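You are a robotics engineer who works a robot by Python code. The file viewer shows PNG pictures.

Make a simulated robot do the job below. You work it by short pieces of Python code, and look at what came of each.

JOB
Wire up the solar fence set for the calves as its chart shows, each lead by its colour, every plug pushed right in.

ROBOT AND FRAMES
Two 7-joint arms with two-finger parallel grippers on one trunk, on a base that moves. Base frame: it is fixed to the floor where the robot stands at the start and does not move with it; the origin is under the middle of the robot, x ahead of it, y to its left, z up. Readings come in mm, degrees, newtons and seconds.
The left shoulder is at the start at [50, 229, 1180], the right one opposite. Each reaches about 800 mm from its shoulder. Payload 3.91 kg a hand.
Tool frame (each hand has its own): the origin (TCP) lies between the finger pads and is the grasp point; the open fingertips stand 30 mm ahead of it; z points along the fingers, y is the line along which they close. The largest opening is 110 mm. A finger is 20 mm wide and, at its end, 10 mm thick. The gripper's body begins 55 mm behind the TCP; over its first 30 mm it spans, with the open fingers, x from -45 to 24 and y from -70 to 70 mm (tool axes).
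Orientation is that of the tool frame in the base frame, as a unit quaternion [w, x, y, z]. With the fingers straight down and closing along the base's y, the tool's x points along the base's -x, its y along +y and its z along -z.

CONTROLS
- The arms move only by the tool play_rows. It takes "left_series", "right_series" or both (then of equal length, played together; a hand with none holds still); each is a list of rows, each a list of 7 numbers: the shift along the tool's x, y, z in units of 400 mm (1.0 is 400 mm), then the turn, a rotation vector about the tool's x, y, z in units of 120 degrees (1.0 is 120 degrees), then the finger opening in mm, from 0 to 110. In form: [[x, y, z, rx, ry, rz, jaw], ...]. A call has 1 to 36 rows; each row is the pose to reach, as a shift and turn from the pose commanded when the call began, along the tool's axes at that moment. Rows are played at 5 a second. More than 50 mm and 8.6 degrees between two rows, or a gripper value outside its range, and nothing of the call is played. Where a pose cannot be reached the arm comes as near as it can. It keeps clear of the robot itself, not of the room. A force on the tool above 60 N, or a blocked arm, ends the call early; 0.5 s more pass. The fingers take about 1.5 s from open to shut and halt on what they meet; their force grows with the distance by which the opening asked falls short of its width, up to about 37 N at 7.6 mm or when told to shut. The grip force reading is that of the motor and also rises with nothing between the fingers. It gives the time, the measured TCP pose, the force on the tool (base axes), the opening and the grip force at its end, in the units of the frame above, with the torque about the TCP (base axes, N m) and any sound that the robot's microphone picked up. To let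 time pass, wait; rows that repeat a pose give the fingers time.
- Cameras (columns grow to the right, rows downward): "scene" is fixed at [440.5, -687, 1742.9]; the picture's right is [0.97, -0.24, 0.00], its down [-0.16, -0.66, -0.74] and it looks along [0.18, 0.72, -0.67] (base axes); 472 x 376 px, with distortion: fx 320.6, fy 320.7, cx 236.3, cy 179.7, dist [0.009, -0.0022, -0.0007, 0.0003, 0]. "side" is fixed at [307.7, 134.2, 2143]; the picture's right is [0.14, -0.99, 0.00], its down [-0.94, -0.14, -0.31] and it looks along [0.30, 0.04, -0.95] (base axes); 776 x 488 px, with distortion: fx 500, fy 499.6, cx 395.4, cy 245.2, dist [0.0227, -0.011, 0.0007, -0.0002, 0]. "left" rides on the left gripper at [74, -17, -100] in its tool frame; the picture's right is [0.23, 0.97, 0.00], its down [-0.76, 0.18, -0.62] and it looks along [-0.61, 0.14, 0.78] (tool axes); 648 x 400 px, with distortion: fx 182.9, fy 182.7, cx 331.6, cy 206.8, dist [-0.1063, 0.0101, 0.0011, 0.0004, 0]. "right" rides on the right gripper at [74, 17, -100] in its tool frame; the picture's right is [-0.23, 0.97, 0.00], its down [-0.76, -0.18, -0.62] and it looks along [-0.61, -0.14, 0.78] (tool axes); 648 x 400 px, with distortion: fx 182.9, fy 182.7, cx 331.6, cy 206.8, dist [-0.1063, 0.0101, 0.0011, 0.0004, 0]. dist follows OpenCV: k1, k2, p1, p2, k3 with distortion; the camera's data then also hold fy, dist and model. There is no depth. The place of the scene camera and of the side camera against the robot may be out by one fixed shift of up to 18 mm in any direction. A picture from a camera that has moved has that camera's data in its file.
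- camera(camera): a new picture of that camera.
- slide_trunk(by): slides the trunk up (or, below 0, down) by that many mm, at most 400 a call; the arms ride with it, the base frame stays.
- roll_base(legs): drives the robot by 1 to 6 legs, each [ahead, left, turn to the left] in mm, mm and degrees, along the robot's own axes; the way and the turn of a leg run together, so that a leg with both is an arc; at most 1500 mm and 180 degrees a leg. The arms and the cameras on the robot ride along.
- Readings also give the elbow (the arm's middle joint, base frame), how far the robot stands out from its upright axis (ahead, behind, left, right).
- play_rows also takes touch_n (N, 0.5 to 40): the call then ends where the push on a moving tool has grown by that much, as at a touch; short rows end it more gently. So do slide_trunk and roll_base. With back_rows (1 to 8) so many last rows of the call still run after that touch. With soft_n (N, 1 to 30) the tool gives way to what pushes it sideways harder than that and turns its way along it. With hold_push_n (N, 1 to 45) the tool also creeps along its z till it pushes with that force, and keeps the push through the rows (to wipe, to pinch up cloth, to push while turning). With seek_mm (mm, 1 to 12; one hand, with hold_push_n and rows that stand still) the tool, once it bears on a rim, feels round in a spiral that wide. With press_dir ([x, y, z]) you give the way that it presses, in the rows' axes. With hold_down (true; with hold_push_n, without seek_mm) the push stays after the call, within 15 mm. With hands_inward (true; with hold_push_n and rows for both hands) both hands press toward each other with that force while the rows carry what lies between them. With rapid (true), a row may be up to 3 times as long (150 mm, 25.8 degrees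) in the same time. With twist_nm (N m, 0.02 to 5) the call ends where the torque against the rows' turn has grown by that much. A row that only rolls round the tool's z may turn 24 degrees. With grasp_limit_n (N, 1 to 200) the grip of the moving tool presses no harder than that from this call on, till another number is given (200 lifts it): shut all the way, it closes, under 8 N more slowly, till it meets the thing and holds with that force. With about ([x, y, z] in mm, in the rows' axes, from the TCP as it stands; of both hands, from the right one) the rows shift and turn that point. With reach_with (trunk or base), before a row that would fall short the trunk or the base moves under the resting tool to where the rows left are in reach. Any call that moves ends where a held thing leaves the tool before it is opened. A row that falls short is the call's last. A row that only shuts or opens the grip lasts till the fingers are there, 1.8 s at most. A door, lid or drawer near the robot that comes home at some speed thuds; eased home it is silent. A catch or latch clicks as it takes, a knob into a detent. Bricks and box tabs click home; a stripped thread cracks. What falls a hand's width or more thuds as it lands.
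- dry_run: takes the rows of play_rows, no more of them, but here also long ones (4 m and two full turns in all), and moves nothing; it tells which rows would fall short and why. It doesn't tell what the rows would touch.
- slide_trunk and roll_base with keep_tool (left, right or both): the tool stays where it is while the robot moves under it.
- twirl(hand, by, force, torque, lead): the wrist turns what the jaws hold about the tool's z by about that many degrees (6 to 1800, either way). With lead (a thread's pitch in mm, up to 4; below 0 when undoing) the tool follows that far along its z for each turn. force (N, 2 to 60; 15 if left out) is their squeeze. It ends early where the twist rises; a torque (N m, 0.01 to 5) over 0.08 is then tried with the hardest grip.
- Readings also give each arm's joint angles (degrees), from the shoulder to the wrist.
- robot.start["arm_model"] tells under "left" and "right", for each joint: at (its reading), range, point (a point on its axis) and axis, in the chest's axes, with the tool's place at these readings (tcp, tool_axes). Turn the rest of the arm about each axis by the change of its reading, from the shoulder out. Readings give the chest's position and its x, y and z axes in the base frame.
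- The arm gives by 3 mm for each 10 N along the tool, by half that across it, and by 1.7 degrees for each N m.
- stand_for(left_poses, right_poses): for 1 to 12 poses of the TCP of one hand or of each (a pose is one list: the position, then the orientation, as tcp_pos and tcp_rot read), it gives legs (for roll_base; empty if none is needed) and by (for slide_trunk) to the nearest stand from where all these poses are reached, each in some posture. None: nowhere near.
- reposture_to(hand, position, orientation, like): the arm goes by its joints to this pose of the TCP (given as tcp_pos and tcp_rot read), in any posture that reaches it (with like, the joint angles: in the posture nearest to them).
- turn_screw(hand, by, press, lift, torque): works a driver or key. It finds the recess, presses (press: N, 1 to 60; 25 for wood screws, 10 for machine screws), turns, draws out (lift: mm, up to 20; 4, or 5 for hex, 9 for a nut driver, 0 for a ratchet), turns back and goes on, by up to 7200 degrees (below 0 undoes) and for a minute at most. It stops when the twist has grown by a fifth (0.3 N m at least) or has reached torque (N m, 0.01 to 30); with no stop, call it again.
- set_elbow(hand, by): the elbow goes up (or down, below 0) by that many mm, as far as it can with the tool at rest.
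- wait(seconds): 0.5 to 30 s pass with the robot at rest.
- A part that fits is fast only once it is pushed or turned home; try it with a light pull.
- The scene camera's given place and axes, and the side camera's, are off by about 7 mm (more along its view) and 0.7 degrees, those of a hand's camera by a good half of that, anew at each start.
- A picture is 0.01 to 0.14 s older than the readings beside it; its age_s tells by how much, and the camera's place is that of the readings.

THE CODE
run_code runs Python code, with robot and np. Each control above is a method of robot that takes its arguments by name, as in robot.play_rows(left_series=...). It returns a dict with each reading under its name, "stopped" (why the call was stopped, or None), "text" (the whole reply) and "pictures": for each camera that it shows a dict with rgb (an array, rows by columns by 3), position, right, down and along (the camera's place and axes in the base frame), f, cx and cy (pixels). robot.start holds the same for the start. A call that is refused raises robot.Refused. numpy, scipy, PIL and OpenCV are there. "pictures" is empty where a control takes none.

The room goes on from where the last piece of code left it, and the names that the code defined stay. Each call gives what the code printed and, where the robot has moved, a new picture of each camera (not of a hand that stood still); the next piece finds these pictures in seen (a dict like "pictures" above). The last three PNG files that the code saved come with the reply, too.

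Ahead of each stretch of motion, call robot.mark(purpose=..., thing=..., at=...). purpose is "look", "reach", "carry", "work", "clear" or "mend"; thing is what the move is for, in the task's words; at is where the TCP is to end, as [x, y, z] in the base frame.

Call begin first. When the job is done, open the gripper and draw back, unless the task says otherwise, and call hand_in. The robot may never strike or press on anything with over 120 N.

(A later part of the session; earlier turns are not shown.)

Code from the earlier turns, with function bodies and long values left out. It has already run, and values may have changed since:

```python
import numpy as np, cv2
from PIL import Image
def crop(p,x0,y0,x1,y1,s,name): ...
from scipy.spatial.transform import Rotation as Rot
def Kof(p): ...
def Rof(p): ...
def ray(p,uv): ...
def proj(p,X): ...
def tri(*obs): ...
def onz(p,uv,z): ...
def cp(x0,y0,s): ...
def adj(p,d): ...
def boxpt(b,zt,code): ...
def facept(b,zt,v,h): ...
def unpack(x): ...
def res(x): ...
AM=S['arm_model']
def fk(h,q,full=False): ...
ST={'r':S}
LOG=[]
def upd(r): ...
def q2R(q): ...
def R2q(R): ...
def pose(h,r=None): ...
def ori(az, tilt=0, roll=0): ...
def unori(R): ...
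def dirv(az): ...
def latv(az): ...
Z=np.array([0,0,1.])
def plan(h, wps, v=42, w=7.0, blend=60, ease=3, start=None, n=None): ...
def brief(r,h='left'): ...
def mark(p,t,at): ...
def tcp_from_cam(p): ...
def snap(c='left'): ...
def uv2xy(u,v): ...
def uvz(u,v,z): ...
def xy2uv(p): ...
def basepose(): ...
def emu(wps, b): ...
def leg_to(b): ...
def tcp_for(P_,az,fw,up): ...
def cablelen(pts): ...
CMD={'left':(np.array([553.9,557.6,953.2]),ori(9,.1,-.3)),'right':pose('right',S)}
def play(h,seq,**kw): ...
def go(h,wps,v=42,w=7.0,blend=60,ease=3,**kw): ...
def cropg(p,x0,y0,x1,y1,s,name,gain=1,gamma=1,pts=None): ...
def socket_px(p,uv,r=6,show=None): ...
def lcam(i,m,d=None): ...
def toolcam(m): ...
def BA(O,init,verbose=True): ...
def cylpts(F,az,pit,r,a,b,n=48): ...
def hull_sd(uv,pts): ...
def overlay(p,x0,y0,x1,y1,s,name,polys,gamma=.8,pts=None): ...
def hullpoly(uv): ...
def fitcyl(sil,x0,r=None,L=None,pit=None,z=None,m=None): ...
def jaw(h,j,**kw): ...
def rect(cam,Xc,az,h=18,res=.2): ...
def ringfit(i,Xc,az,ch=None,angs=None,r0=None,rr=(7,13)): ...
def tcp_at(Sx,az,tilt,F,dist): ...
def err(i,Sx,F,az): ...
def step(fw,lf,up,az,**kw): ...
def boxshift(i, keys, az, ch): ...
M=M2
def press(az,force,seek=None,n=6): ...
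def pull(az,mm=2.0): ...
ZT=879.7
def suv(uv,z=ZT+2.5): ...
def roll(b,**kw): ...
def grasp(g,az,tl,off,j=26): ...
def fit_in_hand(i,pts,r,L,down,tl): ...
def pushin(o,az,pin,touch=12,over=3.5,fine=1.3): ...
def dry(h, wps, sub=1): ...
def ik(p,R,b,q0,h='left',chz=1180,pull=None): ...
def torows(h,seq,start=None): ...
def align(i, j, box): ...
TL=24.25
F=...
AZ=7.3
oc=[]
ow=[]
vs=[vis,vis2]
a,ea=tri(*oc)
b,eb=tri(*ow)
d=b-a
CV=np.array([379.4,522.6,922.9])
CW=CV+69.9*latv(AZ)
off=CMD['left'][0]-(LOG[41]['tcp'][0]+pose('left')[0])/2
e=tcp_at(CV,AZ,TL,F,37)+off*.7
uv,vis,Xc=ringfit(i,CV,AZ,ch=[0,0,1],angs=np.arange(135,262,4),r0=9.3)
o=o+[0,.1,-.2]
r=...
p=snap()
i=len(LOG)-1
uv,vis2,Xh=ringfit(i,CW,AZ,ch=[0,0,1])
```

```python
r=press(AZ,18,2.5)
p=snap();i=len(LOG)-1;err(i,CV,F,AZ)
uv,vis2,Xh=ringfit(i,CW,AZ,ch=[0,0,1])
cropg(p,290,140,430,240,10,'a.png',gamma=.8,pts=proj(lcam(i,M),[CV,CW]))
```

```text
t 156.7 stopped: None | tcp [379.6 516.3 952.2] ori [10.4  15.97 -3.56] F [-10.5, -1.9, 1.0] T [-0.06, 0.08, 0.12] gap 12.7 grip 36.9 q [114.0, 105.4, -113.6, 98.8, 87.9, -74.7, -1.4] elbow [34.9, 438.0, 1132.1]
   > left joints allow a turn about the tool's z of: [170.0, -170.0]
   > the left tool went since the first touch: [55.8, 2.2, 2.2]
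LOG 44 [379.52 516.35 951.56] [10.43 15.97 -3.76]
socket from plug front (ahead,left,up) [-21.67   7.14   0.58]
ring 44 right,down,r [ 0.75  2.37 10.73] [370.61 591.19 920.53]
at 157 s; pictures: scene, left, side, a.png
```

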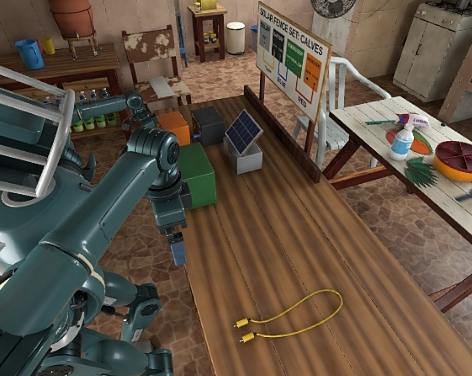

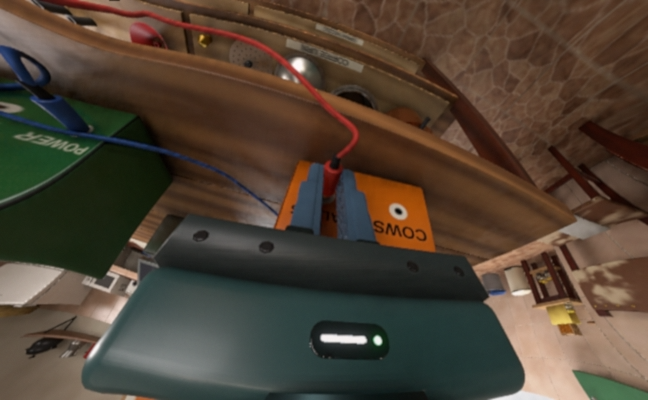

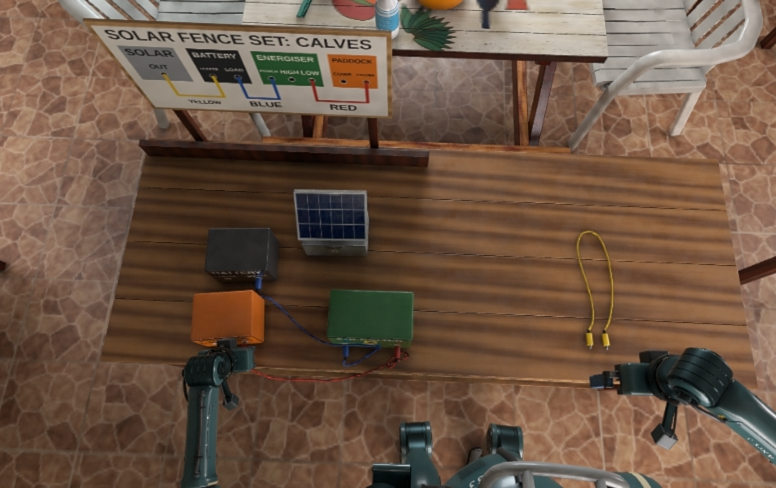

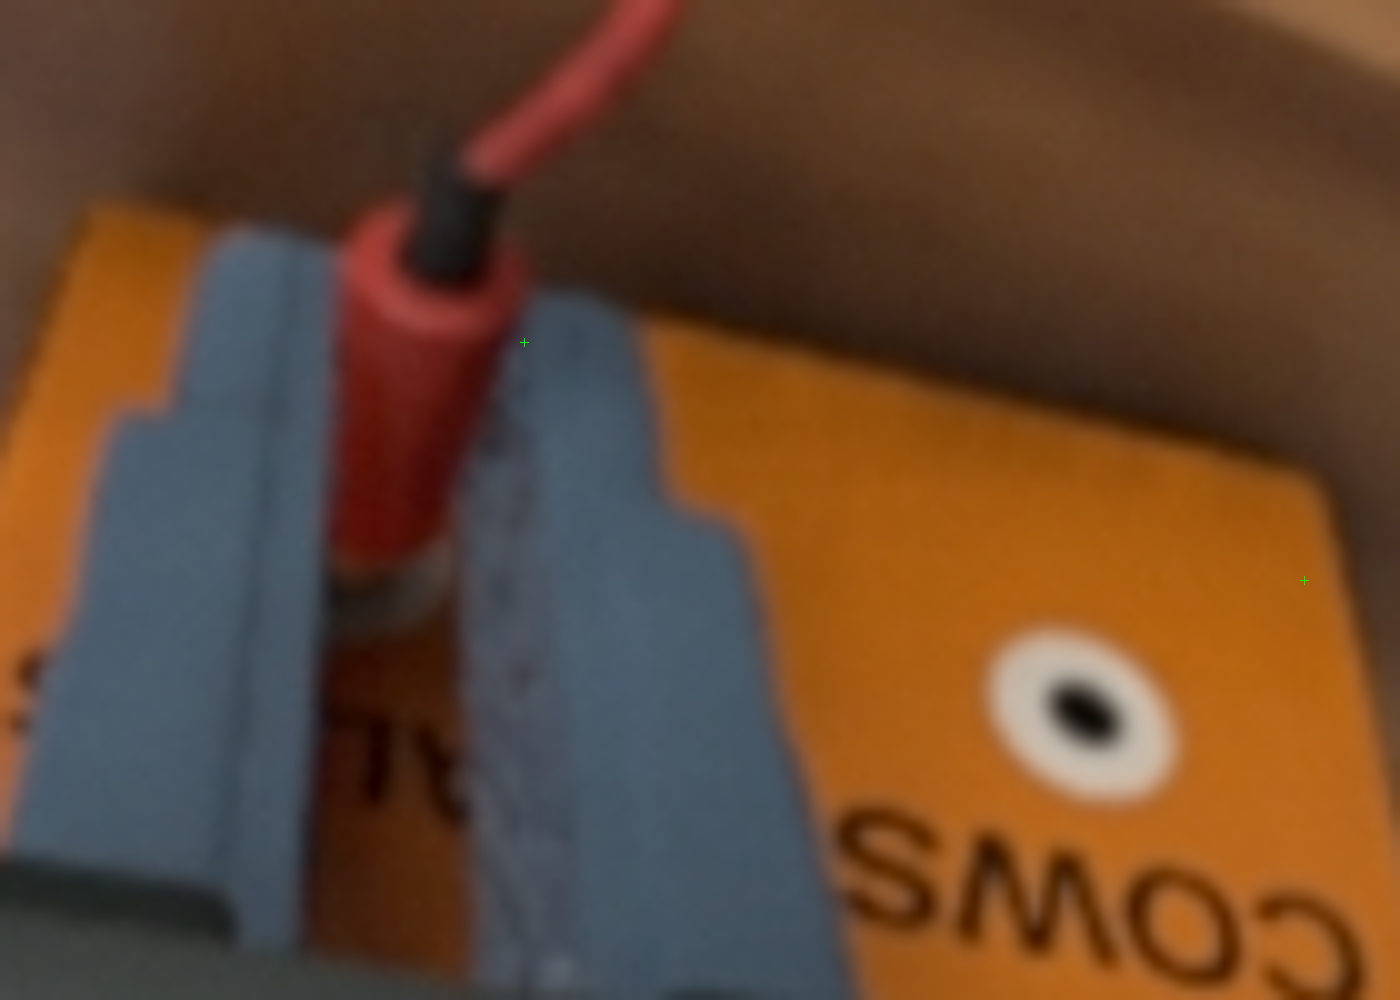

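```python
c=lcam(44,M);a44=cp(290,140,10)
cw=onz(c,a44(1084,714),922.9);q=np.array([onz(c,a44(*u),ZT+2) for u in[(95,205),(1312,478)]]);d=q[1]-q[0];azp=np.degrees(np.arctan2(d[1],d[0]))-90
print('COWS',cw,'face az',azp,q)
ps=snap('side');cropg(ps,180,215,300,365,8,'a.png',gamma=.8)
cv_=cw-69.9*latv(azp);print('CALVES',cv_,xy2uv(cv_));err(44,cv_,F,azp)
LIMR=np.array(AM['right']['range'])
gR=cv_+latv(azp)*30+dirv(azp)*(107+25);gR[2]=955;print(xy2uv(gR))
gL=tcp_at(cv_,azp,16,ori(0,16).T@np.array([25,0,-25.5]),5)
np.set_printoptions(precision=0)
for bu,bv,th in[(100,350,0),(60,400,0),(90,300,15),(90,250,25),(100,200,30),(70,250,40),(110,150,40),(60,330,20)]:
    b=np.r_[uv2xy(bu,bv),6.3+th]
    q,e,el=ik(gL,ori(azp,16),b,[100,80,-100,110,85,-75,0],chz=1167)
    q2,e2,el2=ik(gR,ori(azp,0),b,[90,20,-100,60,90,-85,50],h='right',chz=1167)
    Rb=Rot.from_euler('z',-b[2],degrees=True)
    knee=xy2uv(np.r_[b[:2],0]+Rb.inv().apply([205,-185,0]))
    print(bu,bv,th,'L',q,round(e,1),Rb.apply(gL-[b[0],b[1],0])[:2],'R',q2,round(e2,1),Rb.apply(gR-[b[0],b[1],0])[:2],'knee u',knee[0].round())
np.set_printoptions(precision=2)
print(robot.stand_for(left_poses=[list(map(float,np.r_[gL,R2q(ori(azp,16))]))],right_poses=[list(map(float,np.r_[gR,R2q(ori(azp,0))]))])['text'])
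```

```text
COWS [395.43 588.65 922.9 ] face az 12.879322216073689 [[419.77 488.31 881.7 ]
 [389.54 620.52 881.7 ]]
CALVES [411.01 520.51 922.9 ] [465.64 472.27]
socket from plug front (ahead,left,up) [9.47 0.14 0.58]
[593.33 517.19]
100 350 0 L [ 90.  40. -98. 136.  68. -88. 105.] 0.0 [336. 119.] R [ 87. -23. -90.  38.  87. -88.  54.] 3.4 [493. 167.] knee u 305.0
60 400 0 L [ 89.  29. -97. 124.  70. -88. 103.] 0.0 [376.  69.] R [ 89. -19. -96.  34.  94. -86.  46.] 0.0 [533. 117.] knee u 265.0
90 300 15 L [ 89.  33. -97. 125.  69. -83.  86.] 0.0 [378.  74.] R [ 89. -11. -94.  44.  93. -87.  63.] 0.0 [542.  80.] knee u 336.0
90 250 25 L [ 89.  30. -96. 118.  71. -79.  72.] 0.0 [406.  52.] R [ 89.  -5. -94.  44.  93. -87.  67.] 0.0 [569.  29.] knee u 354.0
100 200 30 L [ 89.  33. -96. 116.  73. -76.  62.] 0.0 [425.  65.] R [ 89.  -9. -96.  34.  94. -86.  66.] 0.0 [586.  28.] knee u 370.0
70 250 40 L [ 89.   9. -96. 100.  75. -76.  59.] 0.0 [421. -68.] R [ 89.  22. -93.  67.  91. -87.  78.] 0.0 [ 573. -132.] knee u 346.0
110 150 40 L [ 89.  27. -96. 106.  76. -73.  48.] 0.0 [455.  35.] R [ 89.  -2. -95.  37.  94. -87.  72.] 0.0 [606. -29.] knee u 386.0
60 330 20 L [ 89.  19. -96. 113.  71. -82.  82.] 0.0 [401.   2.] R [ 89.   3. -94.  54.  92. -87.  64.] 0.0 [565.  -7.] knee u 316.0
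legs: [[0.0, 450.0, 0.0], [0.0, 0.0, 30.0]]
by: 0.0
at 157 s; pictures: scene, side, a.png
```

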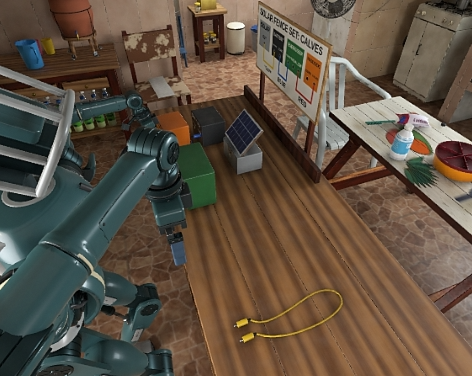

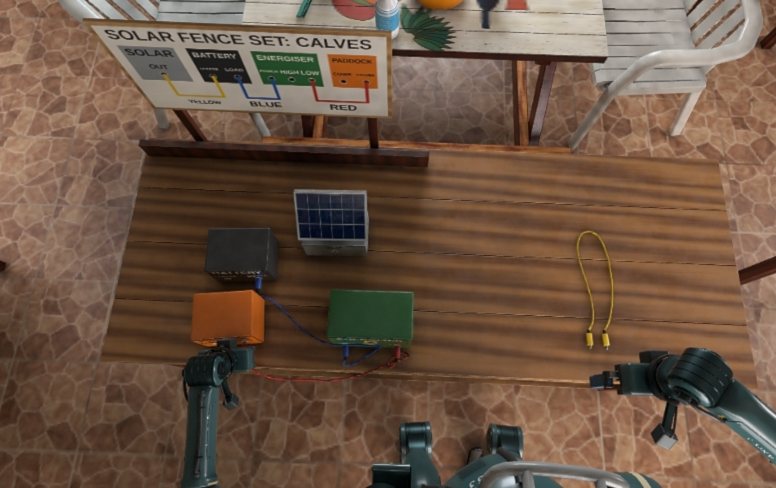

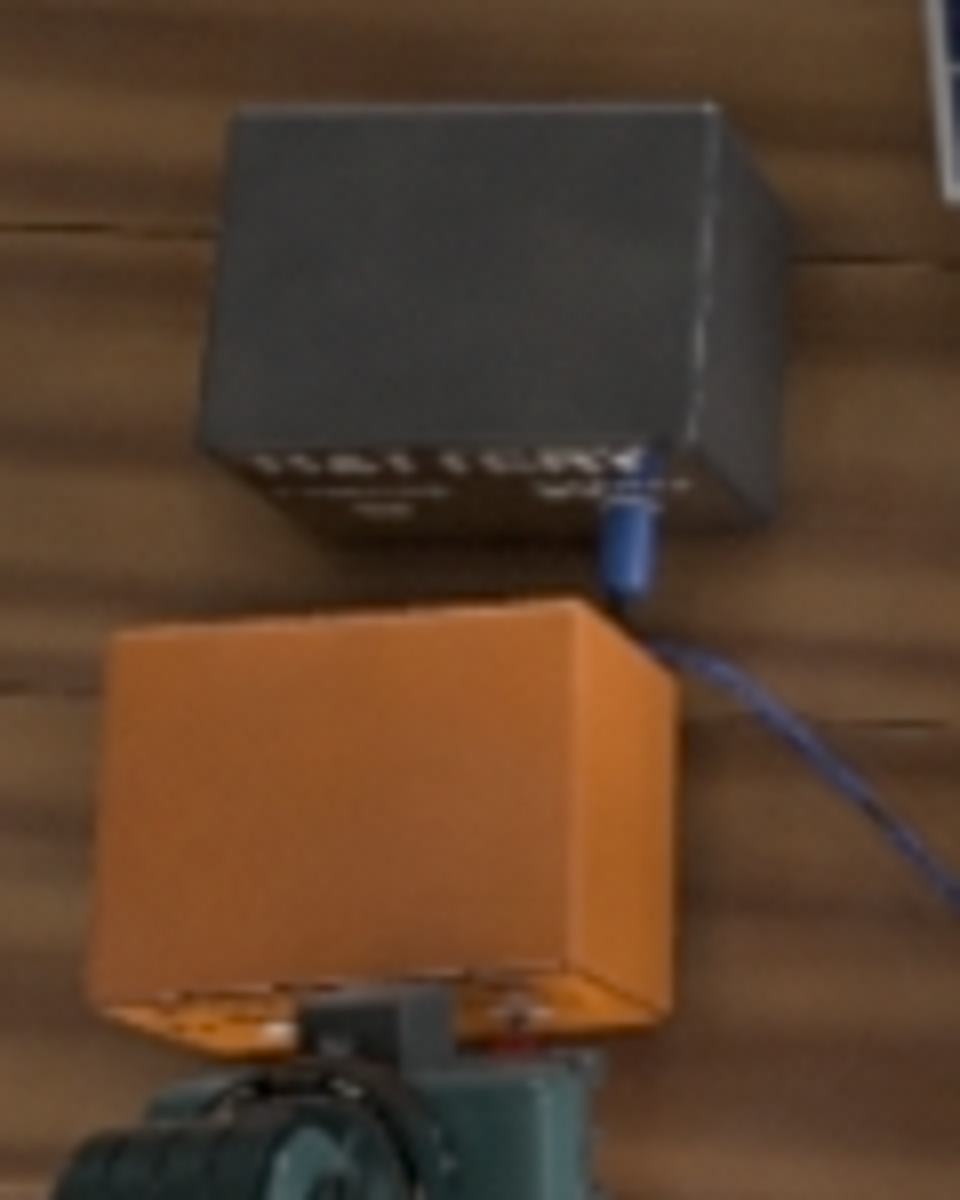

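```python
b2=np.r_[uv2xy(80,262),6.3+33]
hovR=uvz(592,490,1140);AZR=11
q,e_,el=ik(gL,ori(azp,16),b2,[100,80,-100,110,85,-75,0],chz=1167);print('L',q,e_,el)
q2,e_,el=ik(gR,ori(azp,0),b2,[90,20,-100,60,90,-85,50],h='right',chz=1167);print('R',q2,e_,el)
qh,e_,el=ik(hovR,ori(AZR,0),b2,q2,h='right',chz=1167,pull=70);print('Rh',qh,e_,el)
(pp,ee,_),=emu([(hovR,(AZR,0),22)],b2);print(pp,ee,xy2uv(pp),leg_to(b2))
print(robot.dry_run(right_series=torows('right',[(pp,ori(*ee),22)],CMD['right']))['text'])
print(ST['r']['text'])
```

```text
L [ 89.47  17.23 -96.1  108.56  72.7  -77.75  67.4 ] 9.634895981966374e-13 [351.97 301.77  -5.  ]
R [ 89.31  12.68 -93.26  61.39  91.04 -86.68  75.12] 3.700690774929968e-13 [ 356.82 -277.55   -5.  ]
Rh [ 102.59   14.17  -79.47   60.21   94.13 -107.78   76.13] 5.417857729744026e-13 [ 347.31 -285.8    70.  ]
[ 663.55 -117.46 1140.  ] (np.float64(-21.999999999999996), 0) [ 646.65 -189.57] [90.82306020794225, 352.6566423839483, 33.0]
right hand would fall short: row 1 (row 1: joint 2 at its end (1 is at the shoulder); short by 126.0 mm and 12.0 degrees; another posture of the arm reaches the last pose; with reach_with the robot looks for a place from which the rows are in reach)
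time: 156.7
left_tcp_pos: [379.6, 516.3, 952.2]
left_tcp_rot: [0.141, -0.094, 0.985, -0.018]
left_ft_force: [-10.5, -1.9, 1.0]
left_mean force: [-7.94, -2.25, 2.06]
left_wrist_torque: [-0.06, 0.08, 0.12]
left_finger_gap: 12.7
left_grip_force: 36.9
left_joint angles: [114.0, 105.4, -113.6, 98.8, 87.9, -74.7, -1.4]
left_elbow: [34.9, 438.0, 1132.1]
right_tcp_pos: [414.5, -256.8, 1248.5]
right_tcp_rot: [0.001, -0.056, 0.998, 0.0]
right_ft_force: [-0.3, 0.4, 0.0]
right_mean force: [0.0, -0.09, 0.0]
right_wrist_torque: [-0.02, -0.03, 0.01]
right_finger_gap: 109.9
right_grip_force: 0.0
right_joint angles: [-6.7, 138.4, 46.8, 114.5, -32.6, 93.3, -129.4]
right_elbow: [241.2, -501.6, 1405.3]
left joints allow a turn about the tool's z of: [170.0, -170.0]
the left tool went since the first touch: [55.8, 2.2, 2.2]
trunk travel left (down, up): [-386.0, 117.0]
robot x, y, heading: [103.7, -91.1, 6.3]
stands out: [371.0, 295.0, 634.0, 496.0]
chest position: [102.6, -91.2, 1166.4]
chest axes: [[0.9936, 0.1132, 0.0011], [-0.1132, 0.9936, 0.0002], [-0.0011, -0.0004, 1.0]]
at 157 s; pictures: scene, side
```

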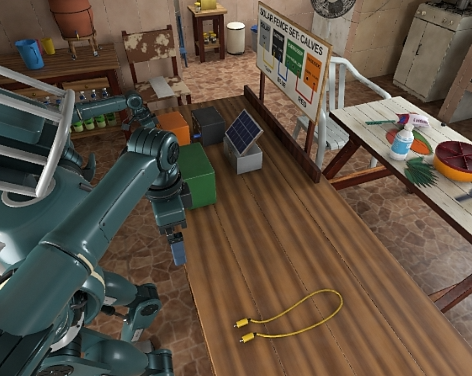

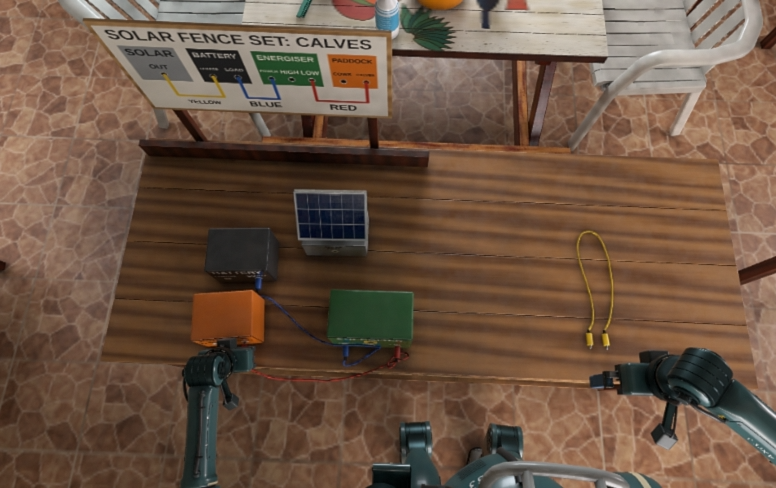

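```python
p0,R0=CMD['left'];eL=p0-10*dirv(azp)+Z*34
mark('mend','red lead',eL)
r=play('left',[(p0-1.5*dirv(azp),R0,32)])
r=go('left',[(eL,(azp,20,0),32)],v=20)
p=snap()
mark('mend','paddock box',hovR)
r=upd(robot.reposture_to(hand='right',position=[float(x) for x in pp],orientation=[float(x) for x in R2q(ori(*ee))],like=[float(x) for x in qh]))
brief(r,'right');CMD['right']=pose('right');brief(r)
```

```text
t 157.5 stopped: None | tcp [381.2 517.8 950.8] ori [10.29 16.67 -3.37] F [-0.6, 0.2, -0.4] T [0.02, 0.0, 0.02] gap 31.4 grip 0.0 q [113.9, 105.6, -113.7, 99.2, 87.5, -73.8, -1.3] elbow [36.5, 439.6, 1133.9]
   > left joints allow a turn about the tool's z of: [170.0, -170.0]
t 158.8 stopped: None | tcp [373.8 514.3 985.7] ori [12.61 20.86  0.01] F [0.4, 0.6, 0.0] T [-0.02, -0.03, 0.0] gap 31.4 grip 0.0 q [114.0, 109.8, -107.1, 105.7, 82.9, -76.9, 2.8] elbow [17.4, 434.7, 1125.3]
   > left joints allow a turn about the tool's z of: [170.0, -170.0]
LOG 45 [372.39 515.84 986.05] [12.56 20.74 -0.09]
t 165.5 stopped: None | tcp [ 662.4 -118.  1140.2] ori [-21.9   -0.11  -0.02] F [0.6, -0.7, -0.6] T [0.05, 0.0, 0.02] gap 109.9 grip 0.1 q [102.1, 14.4, -78.3, 60.3, 93.3, -108.6, 76.1] elbow [482.8, -336.2, 1233.4]
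t 165.5 stopped: None | tcp [373.4 514.  986. ] ori [12.45 20.72 -0.18] F [0.0, -0.6, -0.1] T [0.04, -0.03, -0.01] gap 31.4 grip 0.1 q [116.3, 110.1, -108.3, 105.7, 82.4, -77.9, 2.7] elbow [19.4, 427.0, 1121.0]
at 166 s; pictures: scene, right, left, side
```

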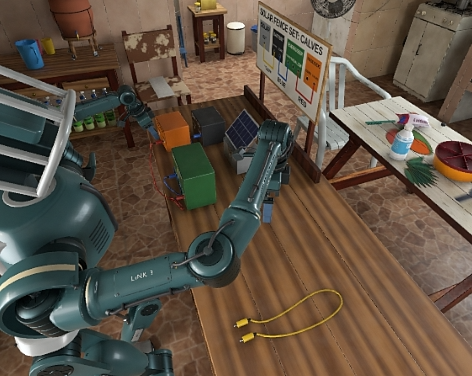

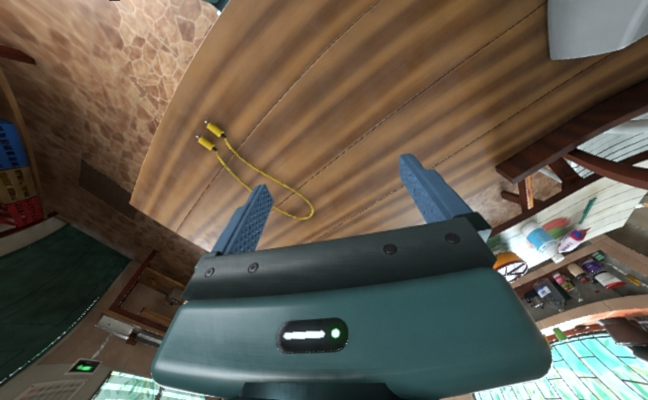

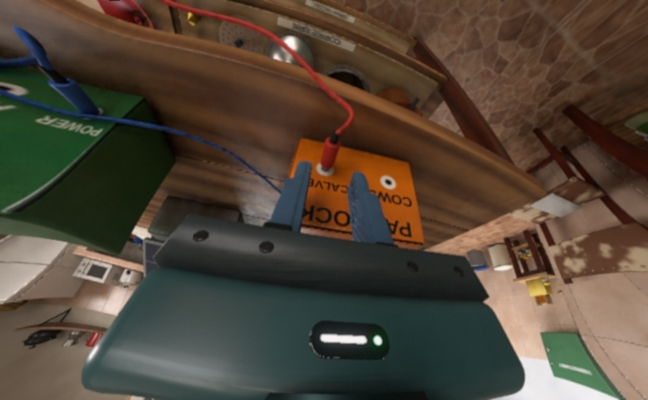

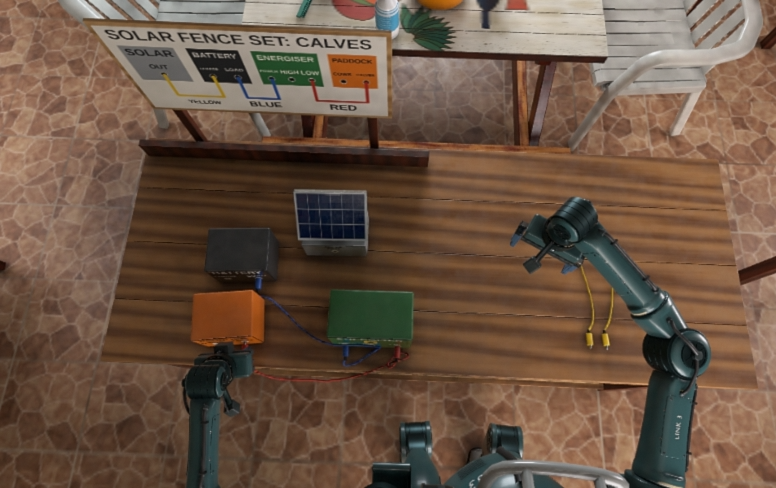

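```python
mark('mend','paddock box',hovR)
r=roll(b2,keep_tool='left');brief(r,'right')
p=snap();pr=snap('right');cropg(pr,180,40,480,260,5,'a.png',gamma=.8)
```

```text
t 173.3 stopped: None | tcp [377.8 513.5 986.1] ori [12.14 20.52  0.02] F [0.1, -0.5, -0.4] T [0.01, 0.0, -0.02] gap 31.4 grip 0.1 q [104.6, 18.5, -105.0, 114.0, 78.7, -67.7, 72.0] elbow [122.4, 722.8, 1236.6]
base [ 55.3 264.8  38.9] [ 84.02 257.13] chest [52.0, 266.5, 1167.3]
t 173.3 stopped: None | tcp [ 539.6  544.2 1140.4] ori [10.78 -0.11  0.01] F [-0.2, -0.3, 0.2] T [0.0, -0.04, 0.0] gap 109.9 grip 0.0 q [102.6, 14.5, -79.5, 60.4, 94.2, -107.9, 76.0] elbow [501.9, 259.5, 1237.3]
LOG 46 [377.11 512.84 986.21] [12.09 20.45 -0.19]
at 173 s; pictures: scene, right, left, side, a.png
```

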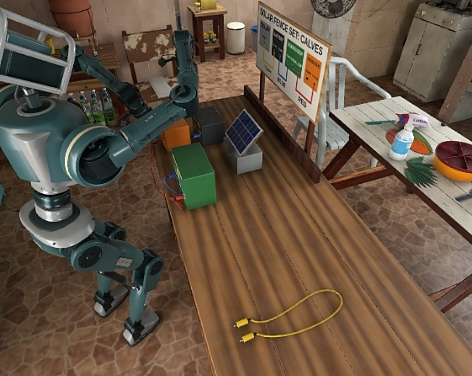

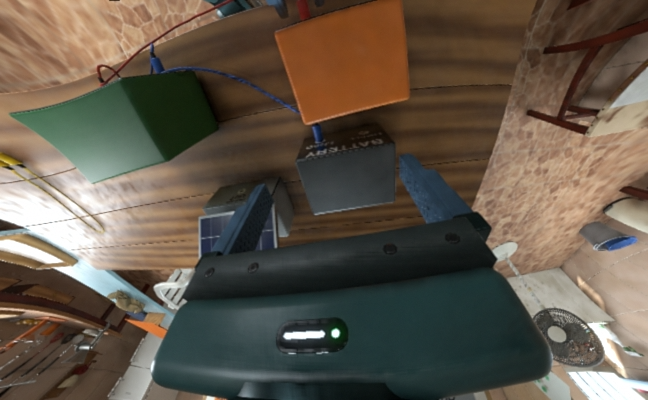

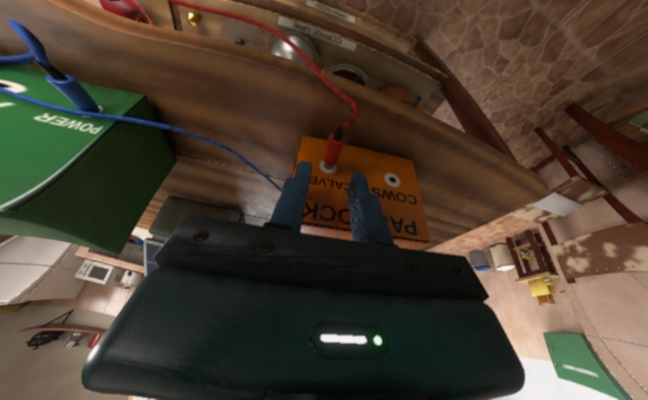

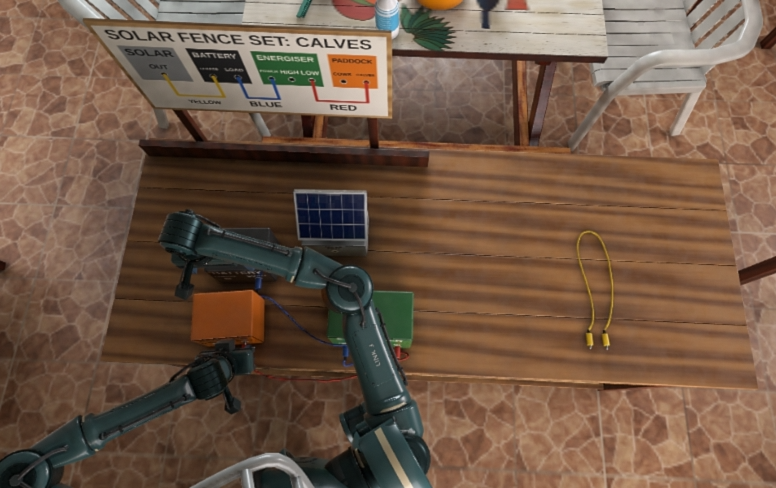

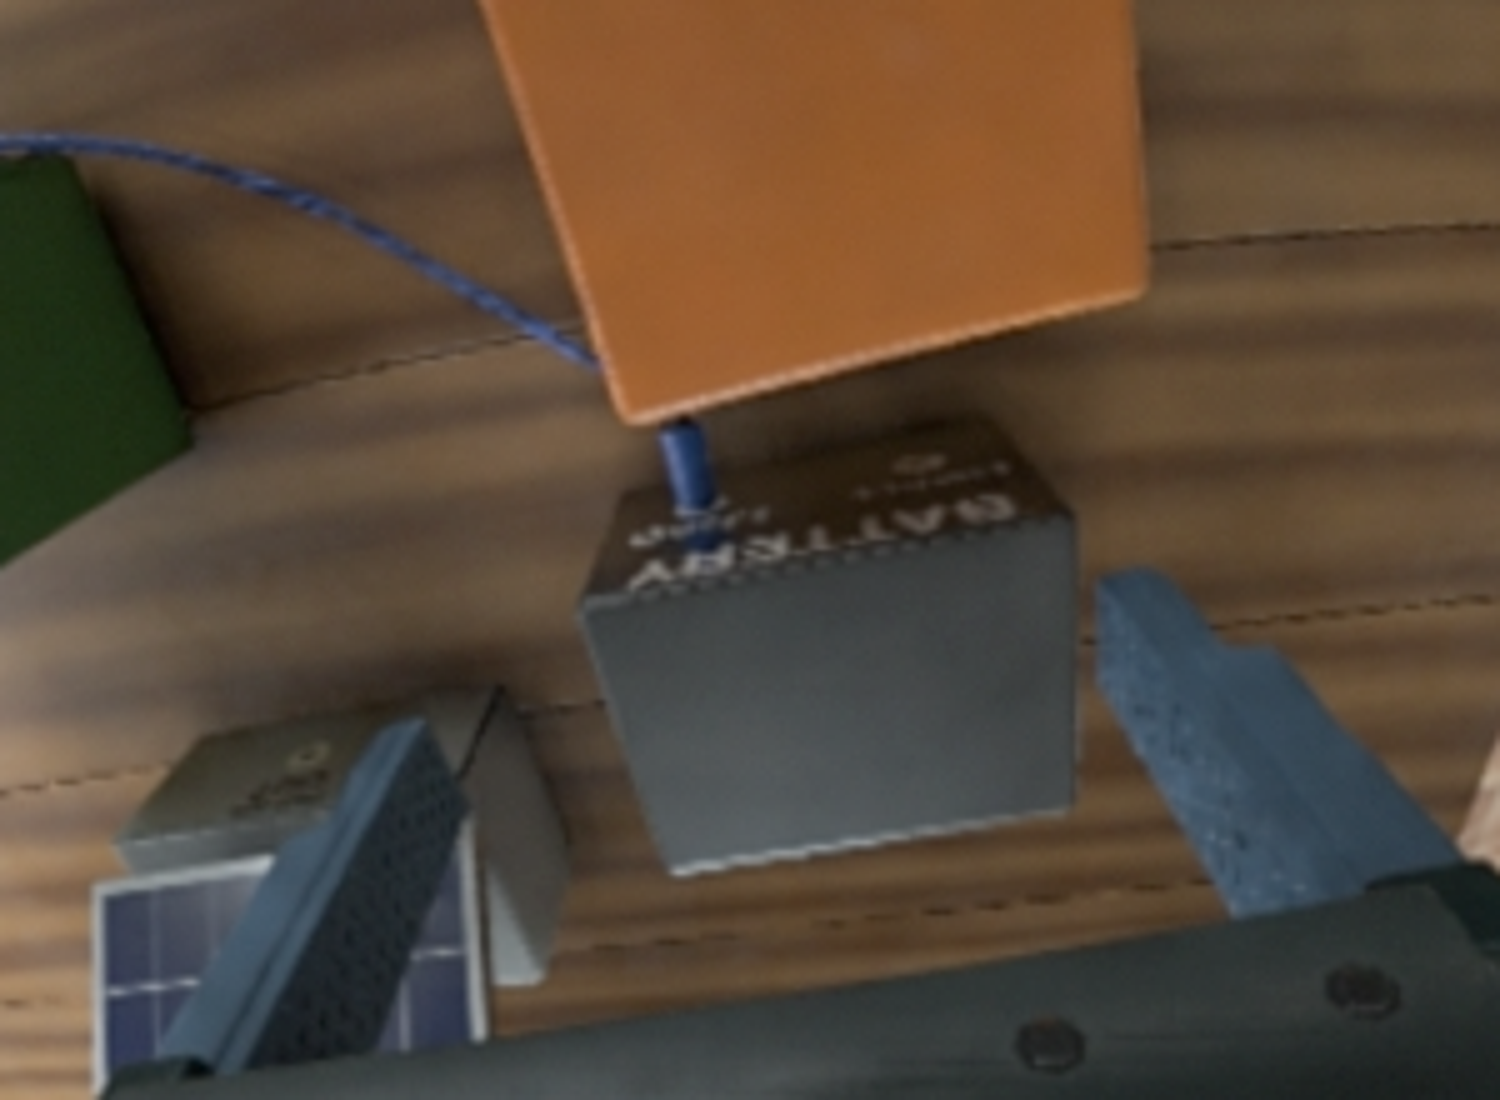

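```python
import inspect
print(pose('left'),pose('right'))
print(gR,gL,cv_,azp)
```

```text
(array([377.8, 513.5, 986.1]), array([[-0.92, -0.21,  0.34],
       [-0.2 ,  0.98,  0.07],
       [-0.35,  0.  , -0.94]])) (array([ 539.6,  544.2, 1140.4]), array([[-0.98, -0.19, -0.  ],
       [-0.19,  0.98, -0.  ],
       [ 0.  ,  0.  , -1.  ]]))
[533.   579.18 955.  ] [381.76 513.82 948.4 ] [411.01 520.51 922.9 ] 12.879322216073689
at 173 s; pictures: none, as the robot has not moved
```

```python
ps=snap('side');pc=snap('scene');pl=snap('left');pr=snap('right')
Image.fromarray(ps['rgb']).resize((1552,976),Image.BICUBIC).save('a.png')
cropg(pl,0,0,648,400,2,'b.png',gamma=.7)
cropg(pr,0,0,648,400,2,'c.png',gamma=.7)
print(ST['r']['text'])
```

```text
LOG 47 [377.11 512.84 986.21] [12.09 20.45 -0.19]
time: 173.3
left_tcp_pos: [377.8, 513.5, 986.1]
left_tcp_rot: [0.177, -0.104, 0.978, 0.019]
left_ft_force: [0.1, -0.5, -0.4]
left_wrist_torque: [0.01, 0.0, -0.02]
left_finger_gap: 31.4
left_grip_force: 0.1
left_joint angles: [104.6, 18.5, -105.0, 114.0, 78.7, -67.7, 72.0]
left_elbow: [122.4, 722.8, 1236.6]
right_tcp_pos: [539.6, 544.2, 1140.4]
right_tcp_rot: [-0.001, -0.094, 0.996, 0.0]
right_ft_force: [-0.2, -0.3, 0.2]
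right_wrist_torque: [0.0, -0.04, 0.0]
right_finger_gap: 109.9
right_grip_force: 0.0
right_joint angles: [102.6, 14.5, -79.5, 60.4, 94.2, -107.9, 76.0]
right_elbow: [501.9, 259.5, 1237.3]
trunk travel left (down, up): [-387.0, 116.0]
robot x, y, heading: [55.3, 264.8, 38.9]
stands out: [602.0, 295.0, 368.0, 357.0]
chest position: [52.0, 266.5, 1167.3]
chest axes: [[0.7761, 0.6306, 0.0001], [-0.6306, 0.7761, 0.0003], [0.0001, -0.0003, 1.0]]
at 173 s; pictures: a.png, b.png, c.png
```

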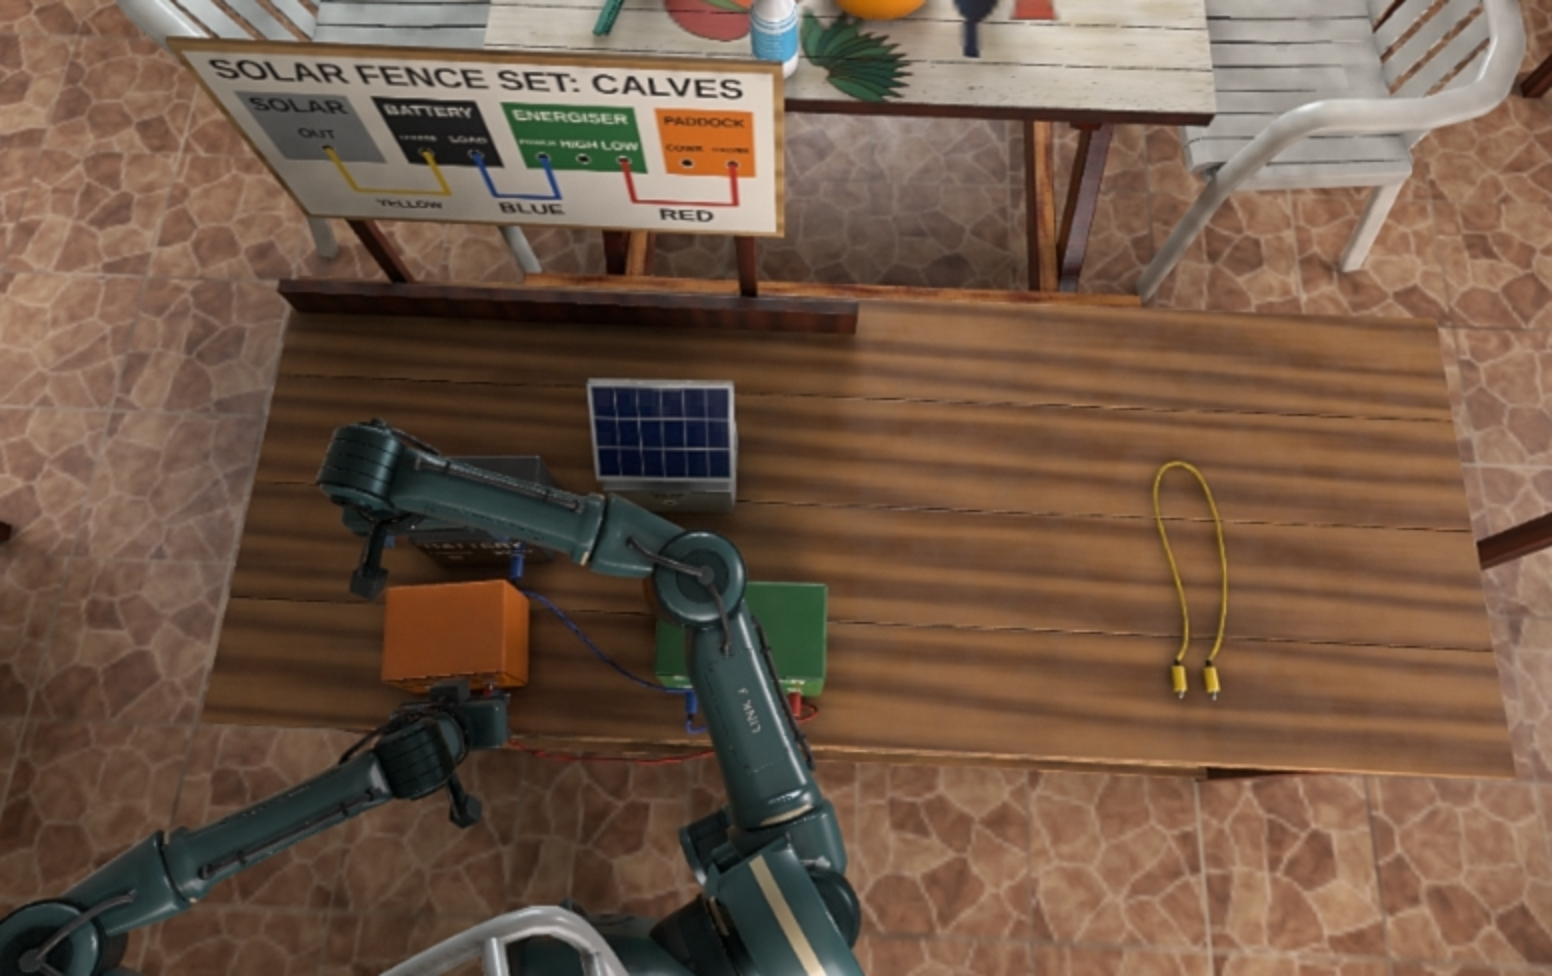

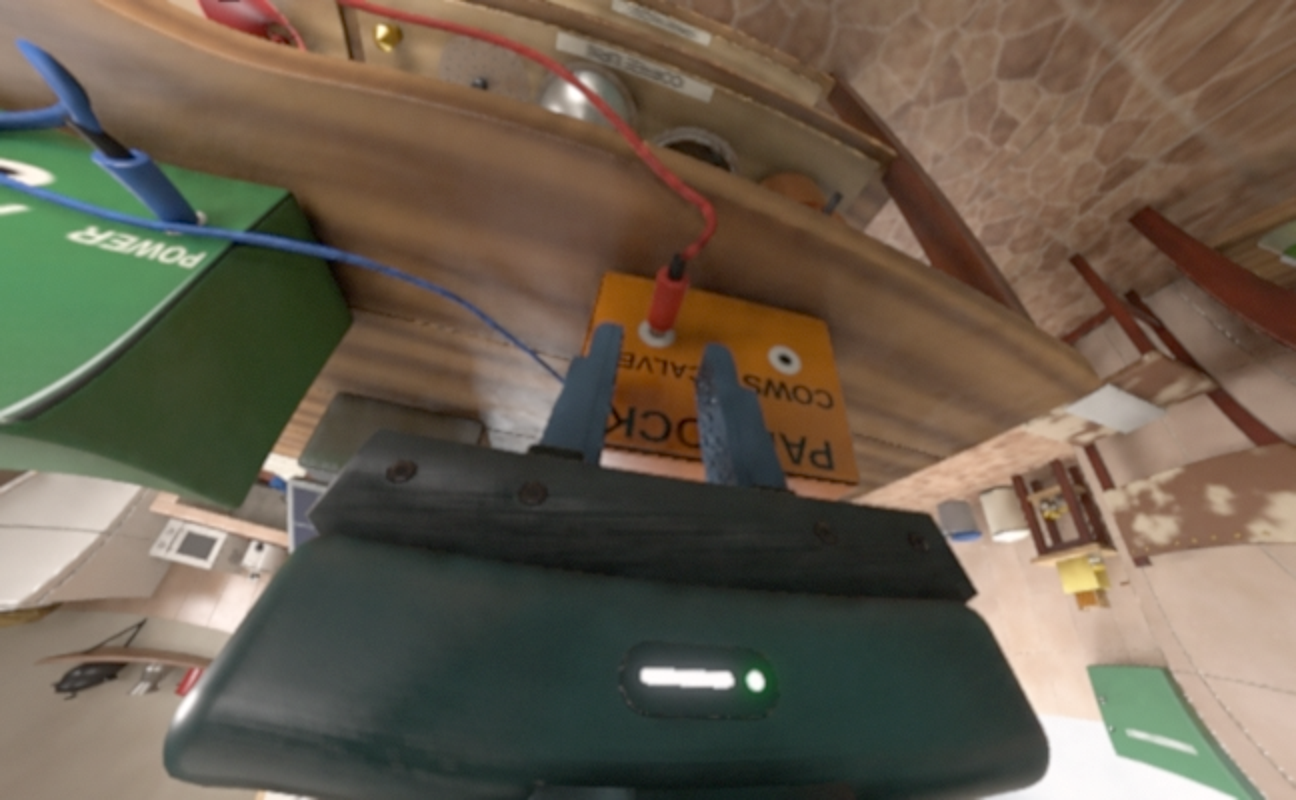

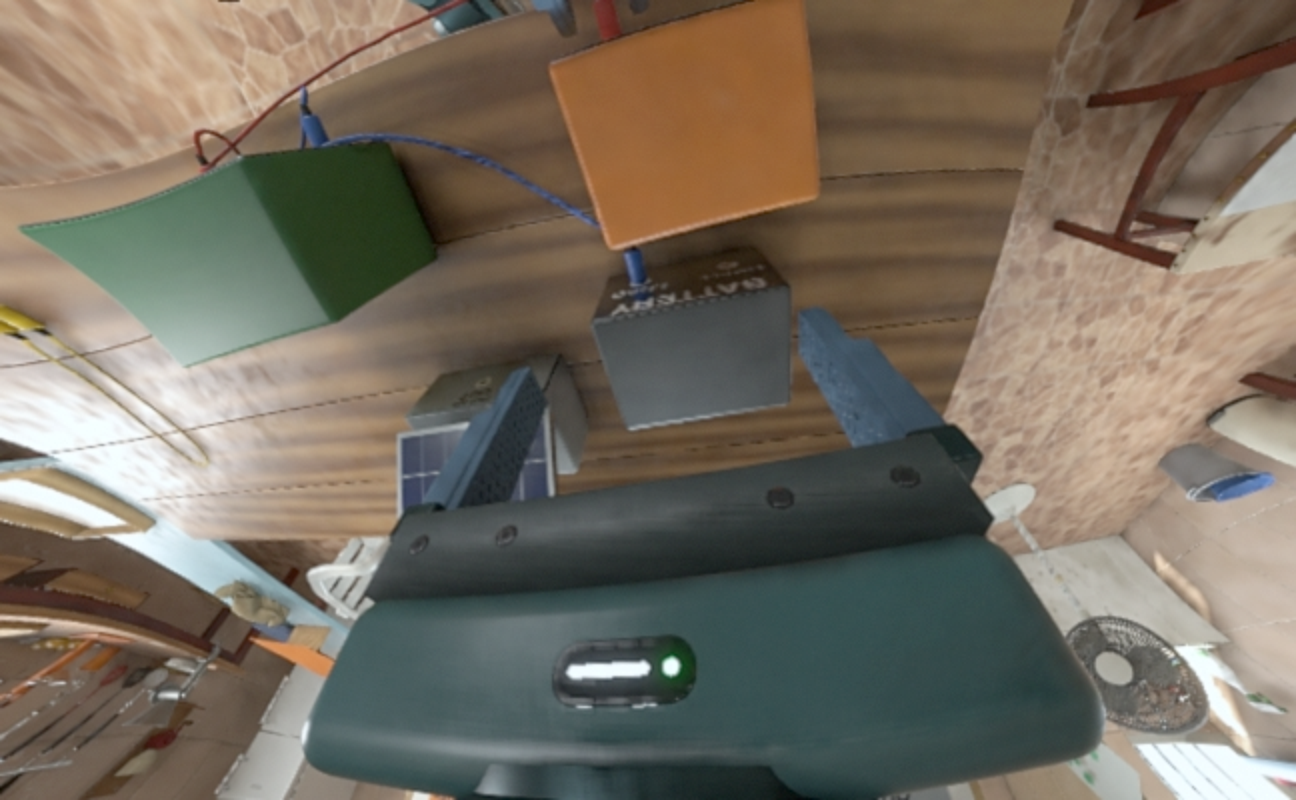

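```python
for q in [(305.5,124.5),(409.5,98),(275.5,31.5)]:
    X=onz(pr,q,990.7) if 'uv' in inspect.getsource(onz) else onz(pr,q[0],q[1],990.7)
    print('paddock top',X,xy2uv(X))
cropg(pr,260,80,430,230,8,'a.png',gamma=.6)
cam=lcam(47,M)
Pw,d=cylpts(cv_-9*dirv(azp),azp,0,8,0,-29)
overlay(LOG[47],300,110,380,190,12,'b.png',[hullpoly(proj(cam,Pw))],gamma=.7)
```

```text
paddock top [522.64 509.86 990.7 ] [575.44 449.43]
paddock top [493.81 641.3  990.7 ] [561.2  583.24]
paddock top [420.45 488.37 990.7 ] [471.51 439.28]
at 173 s; pictures: a.png, b.png
```

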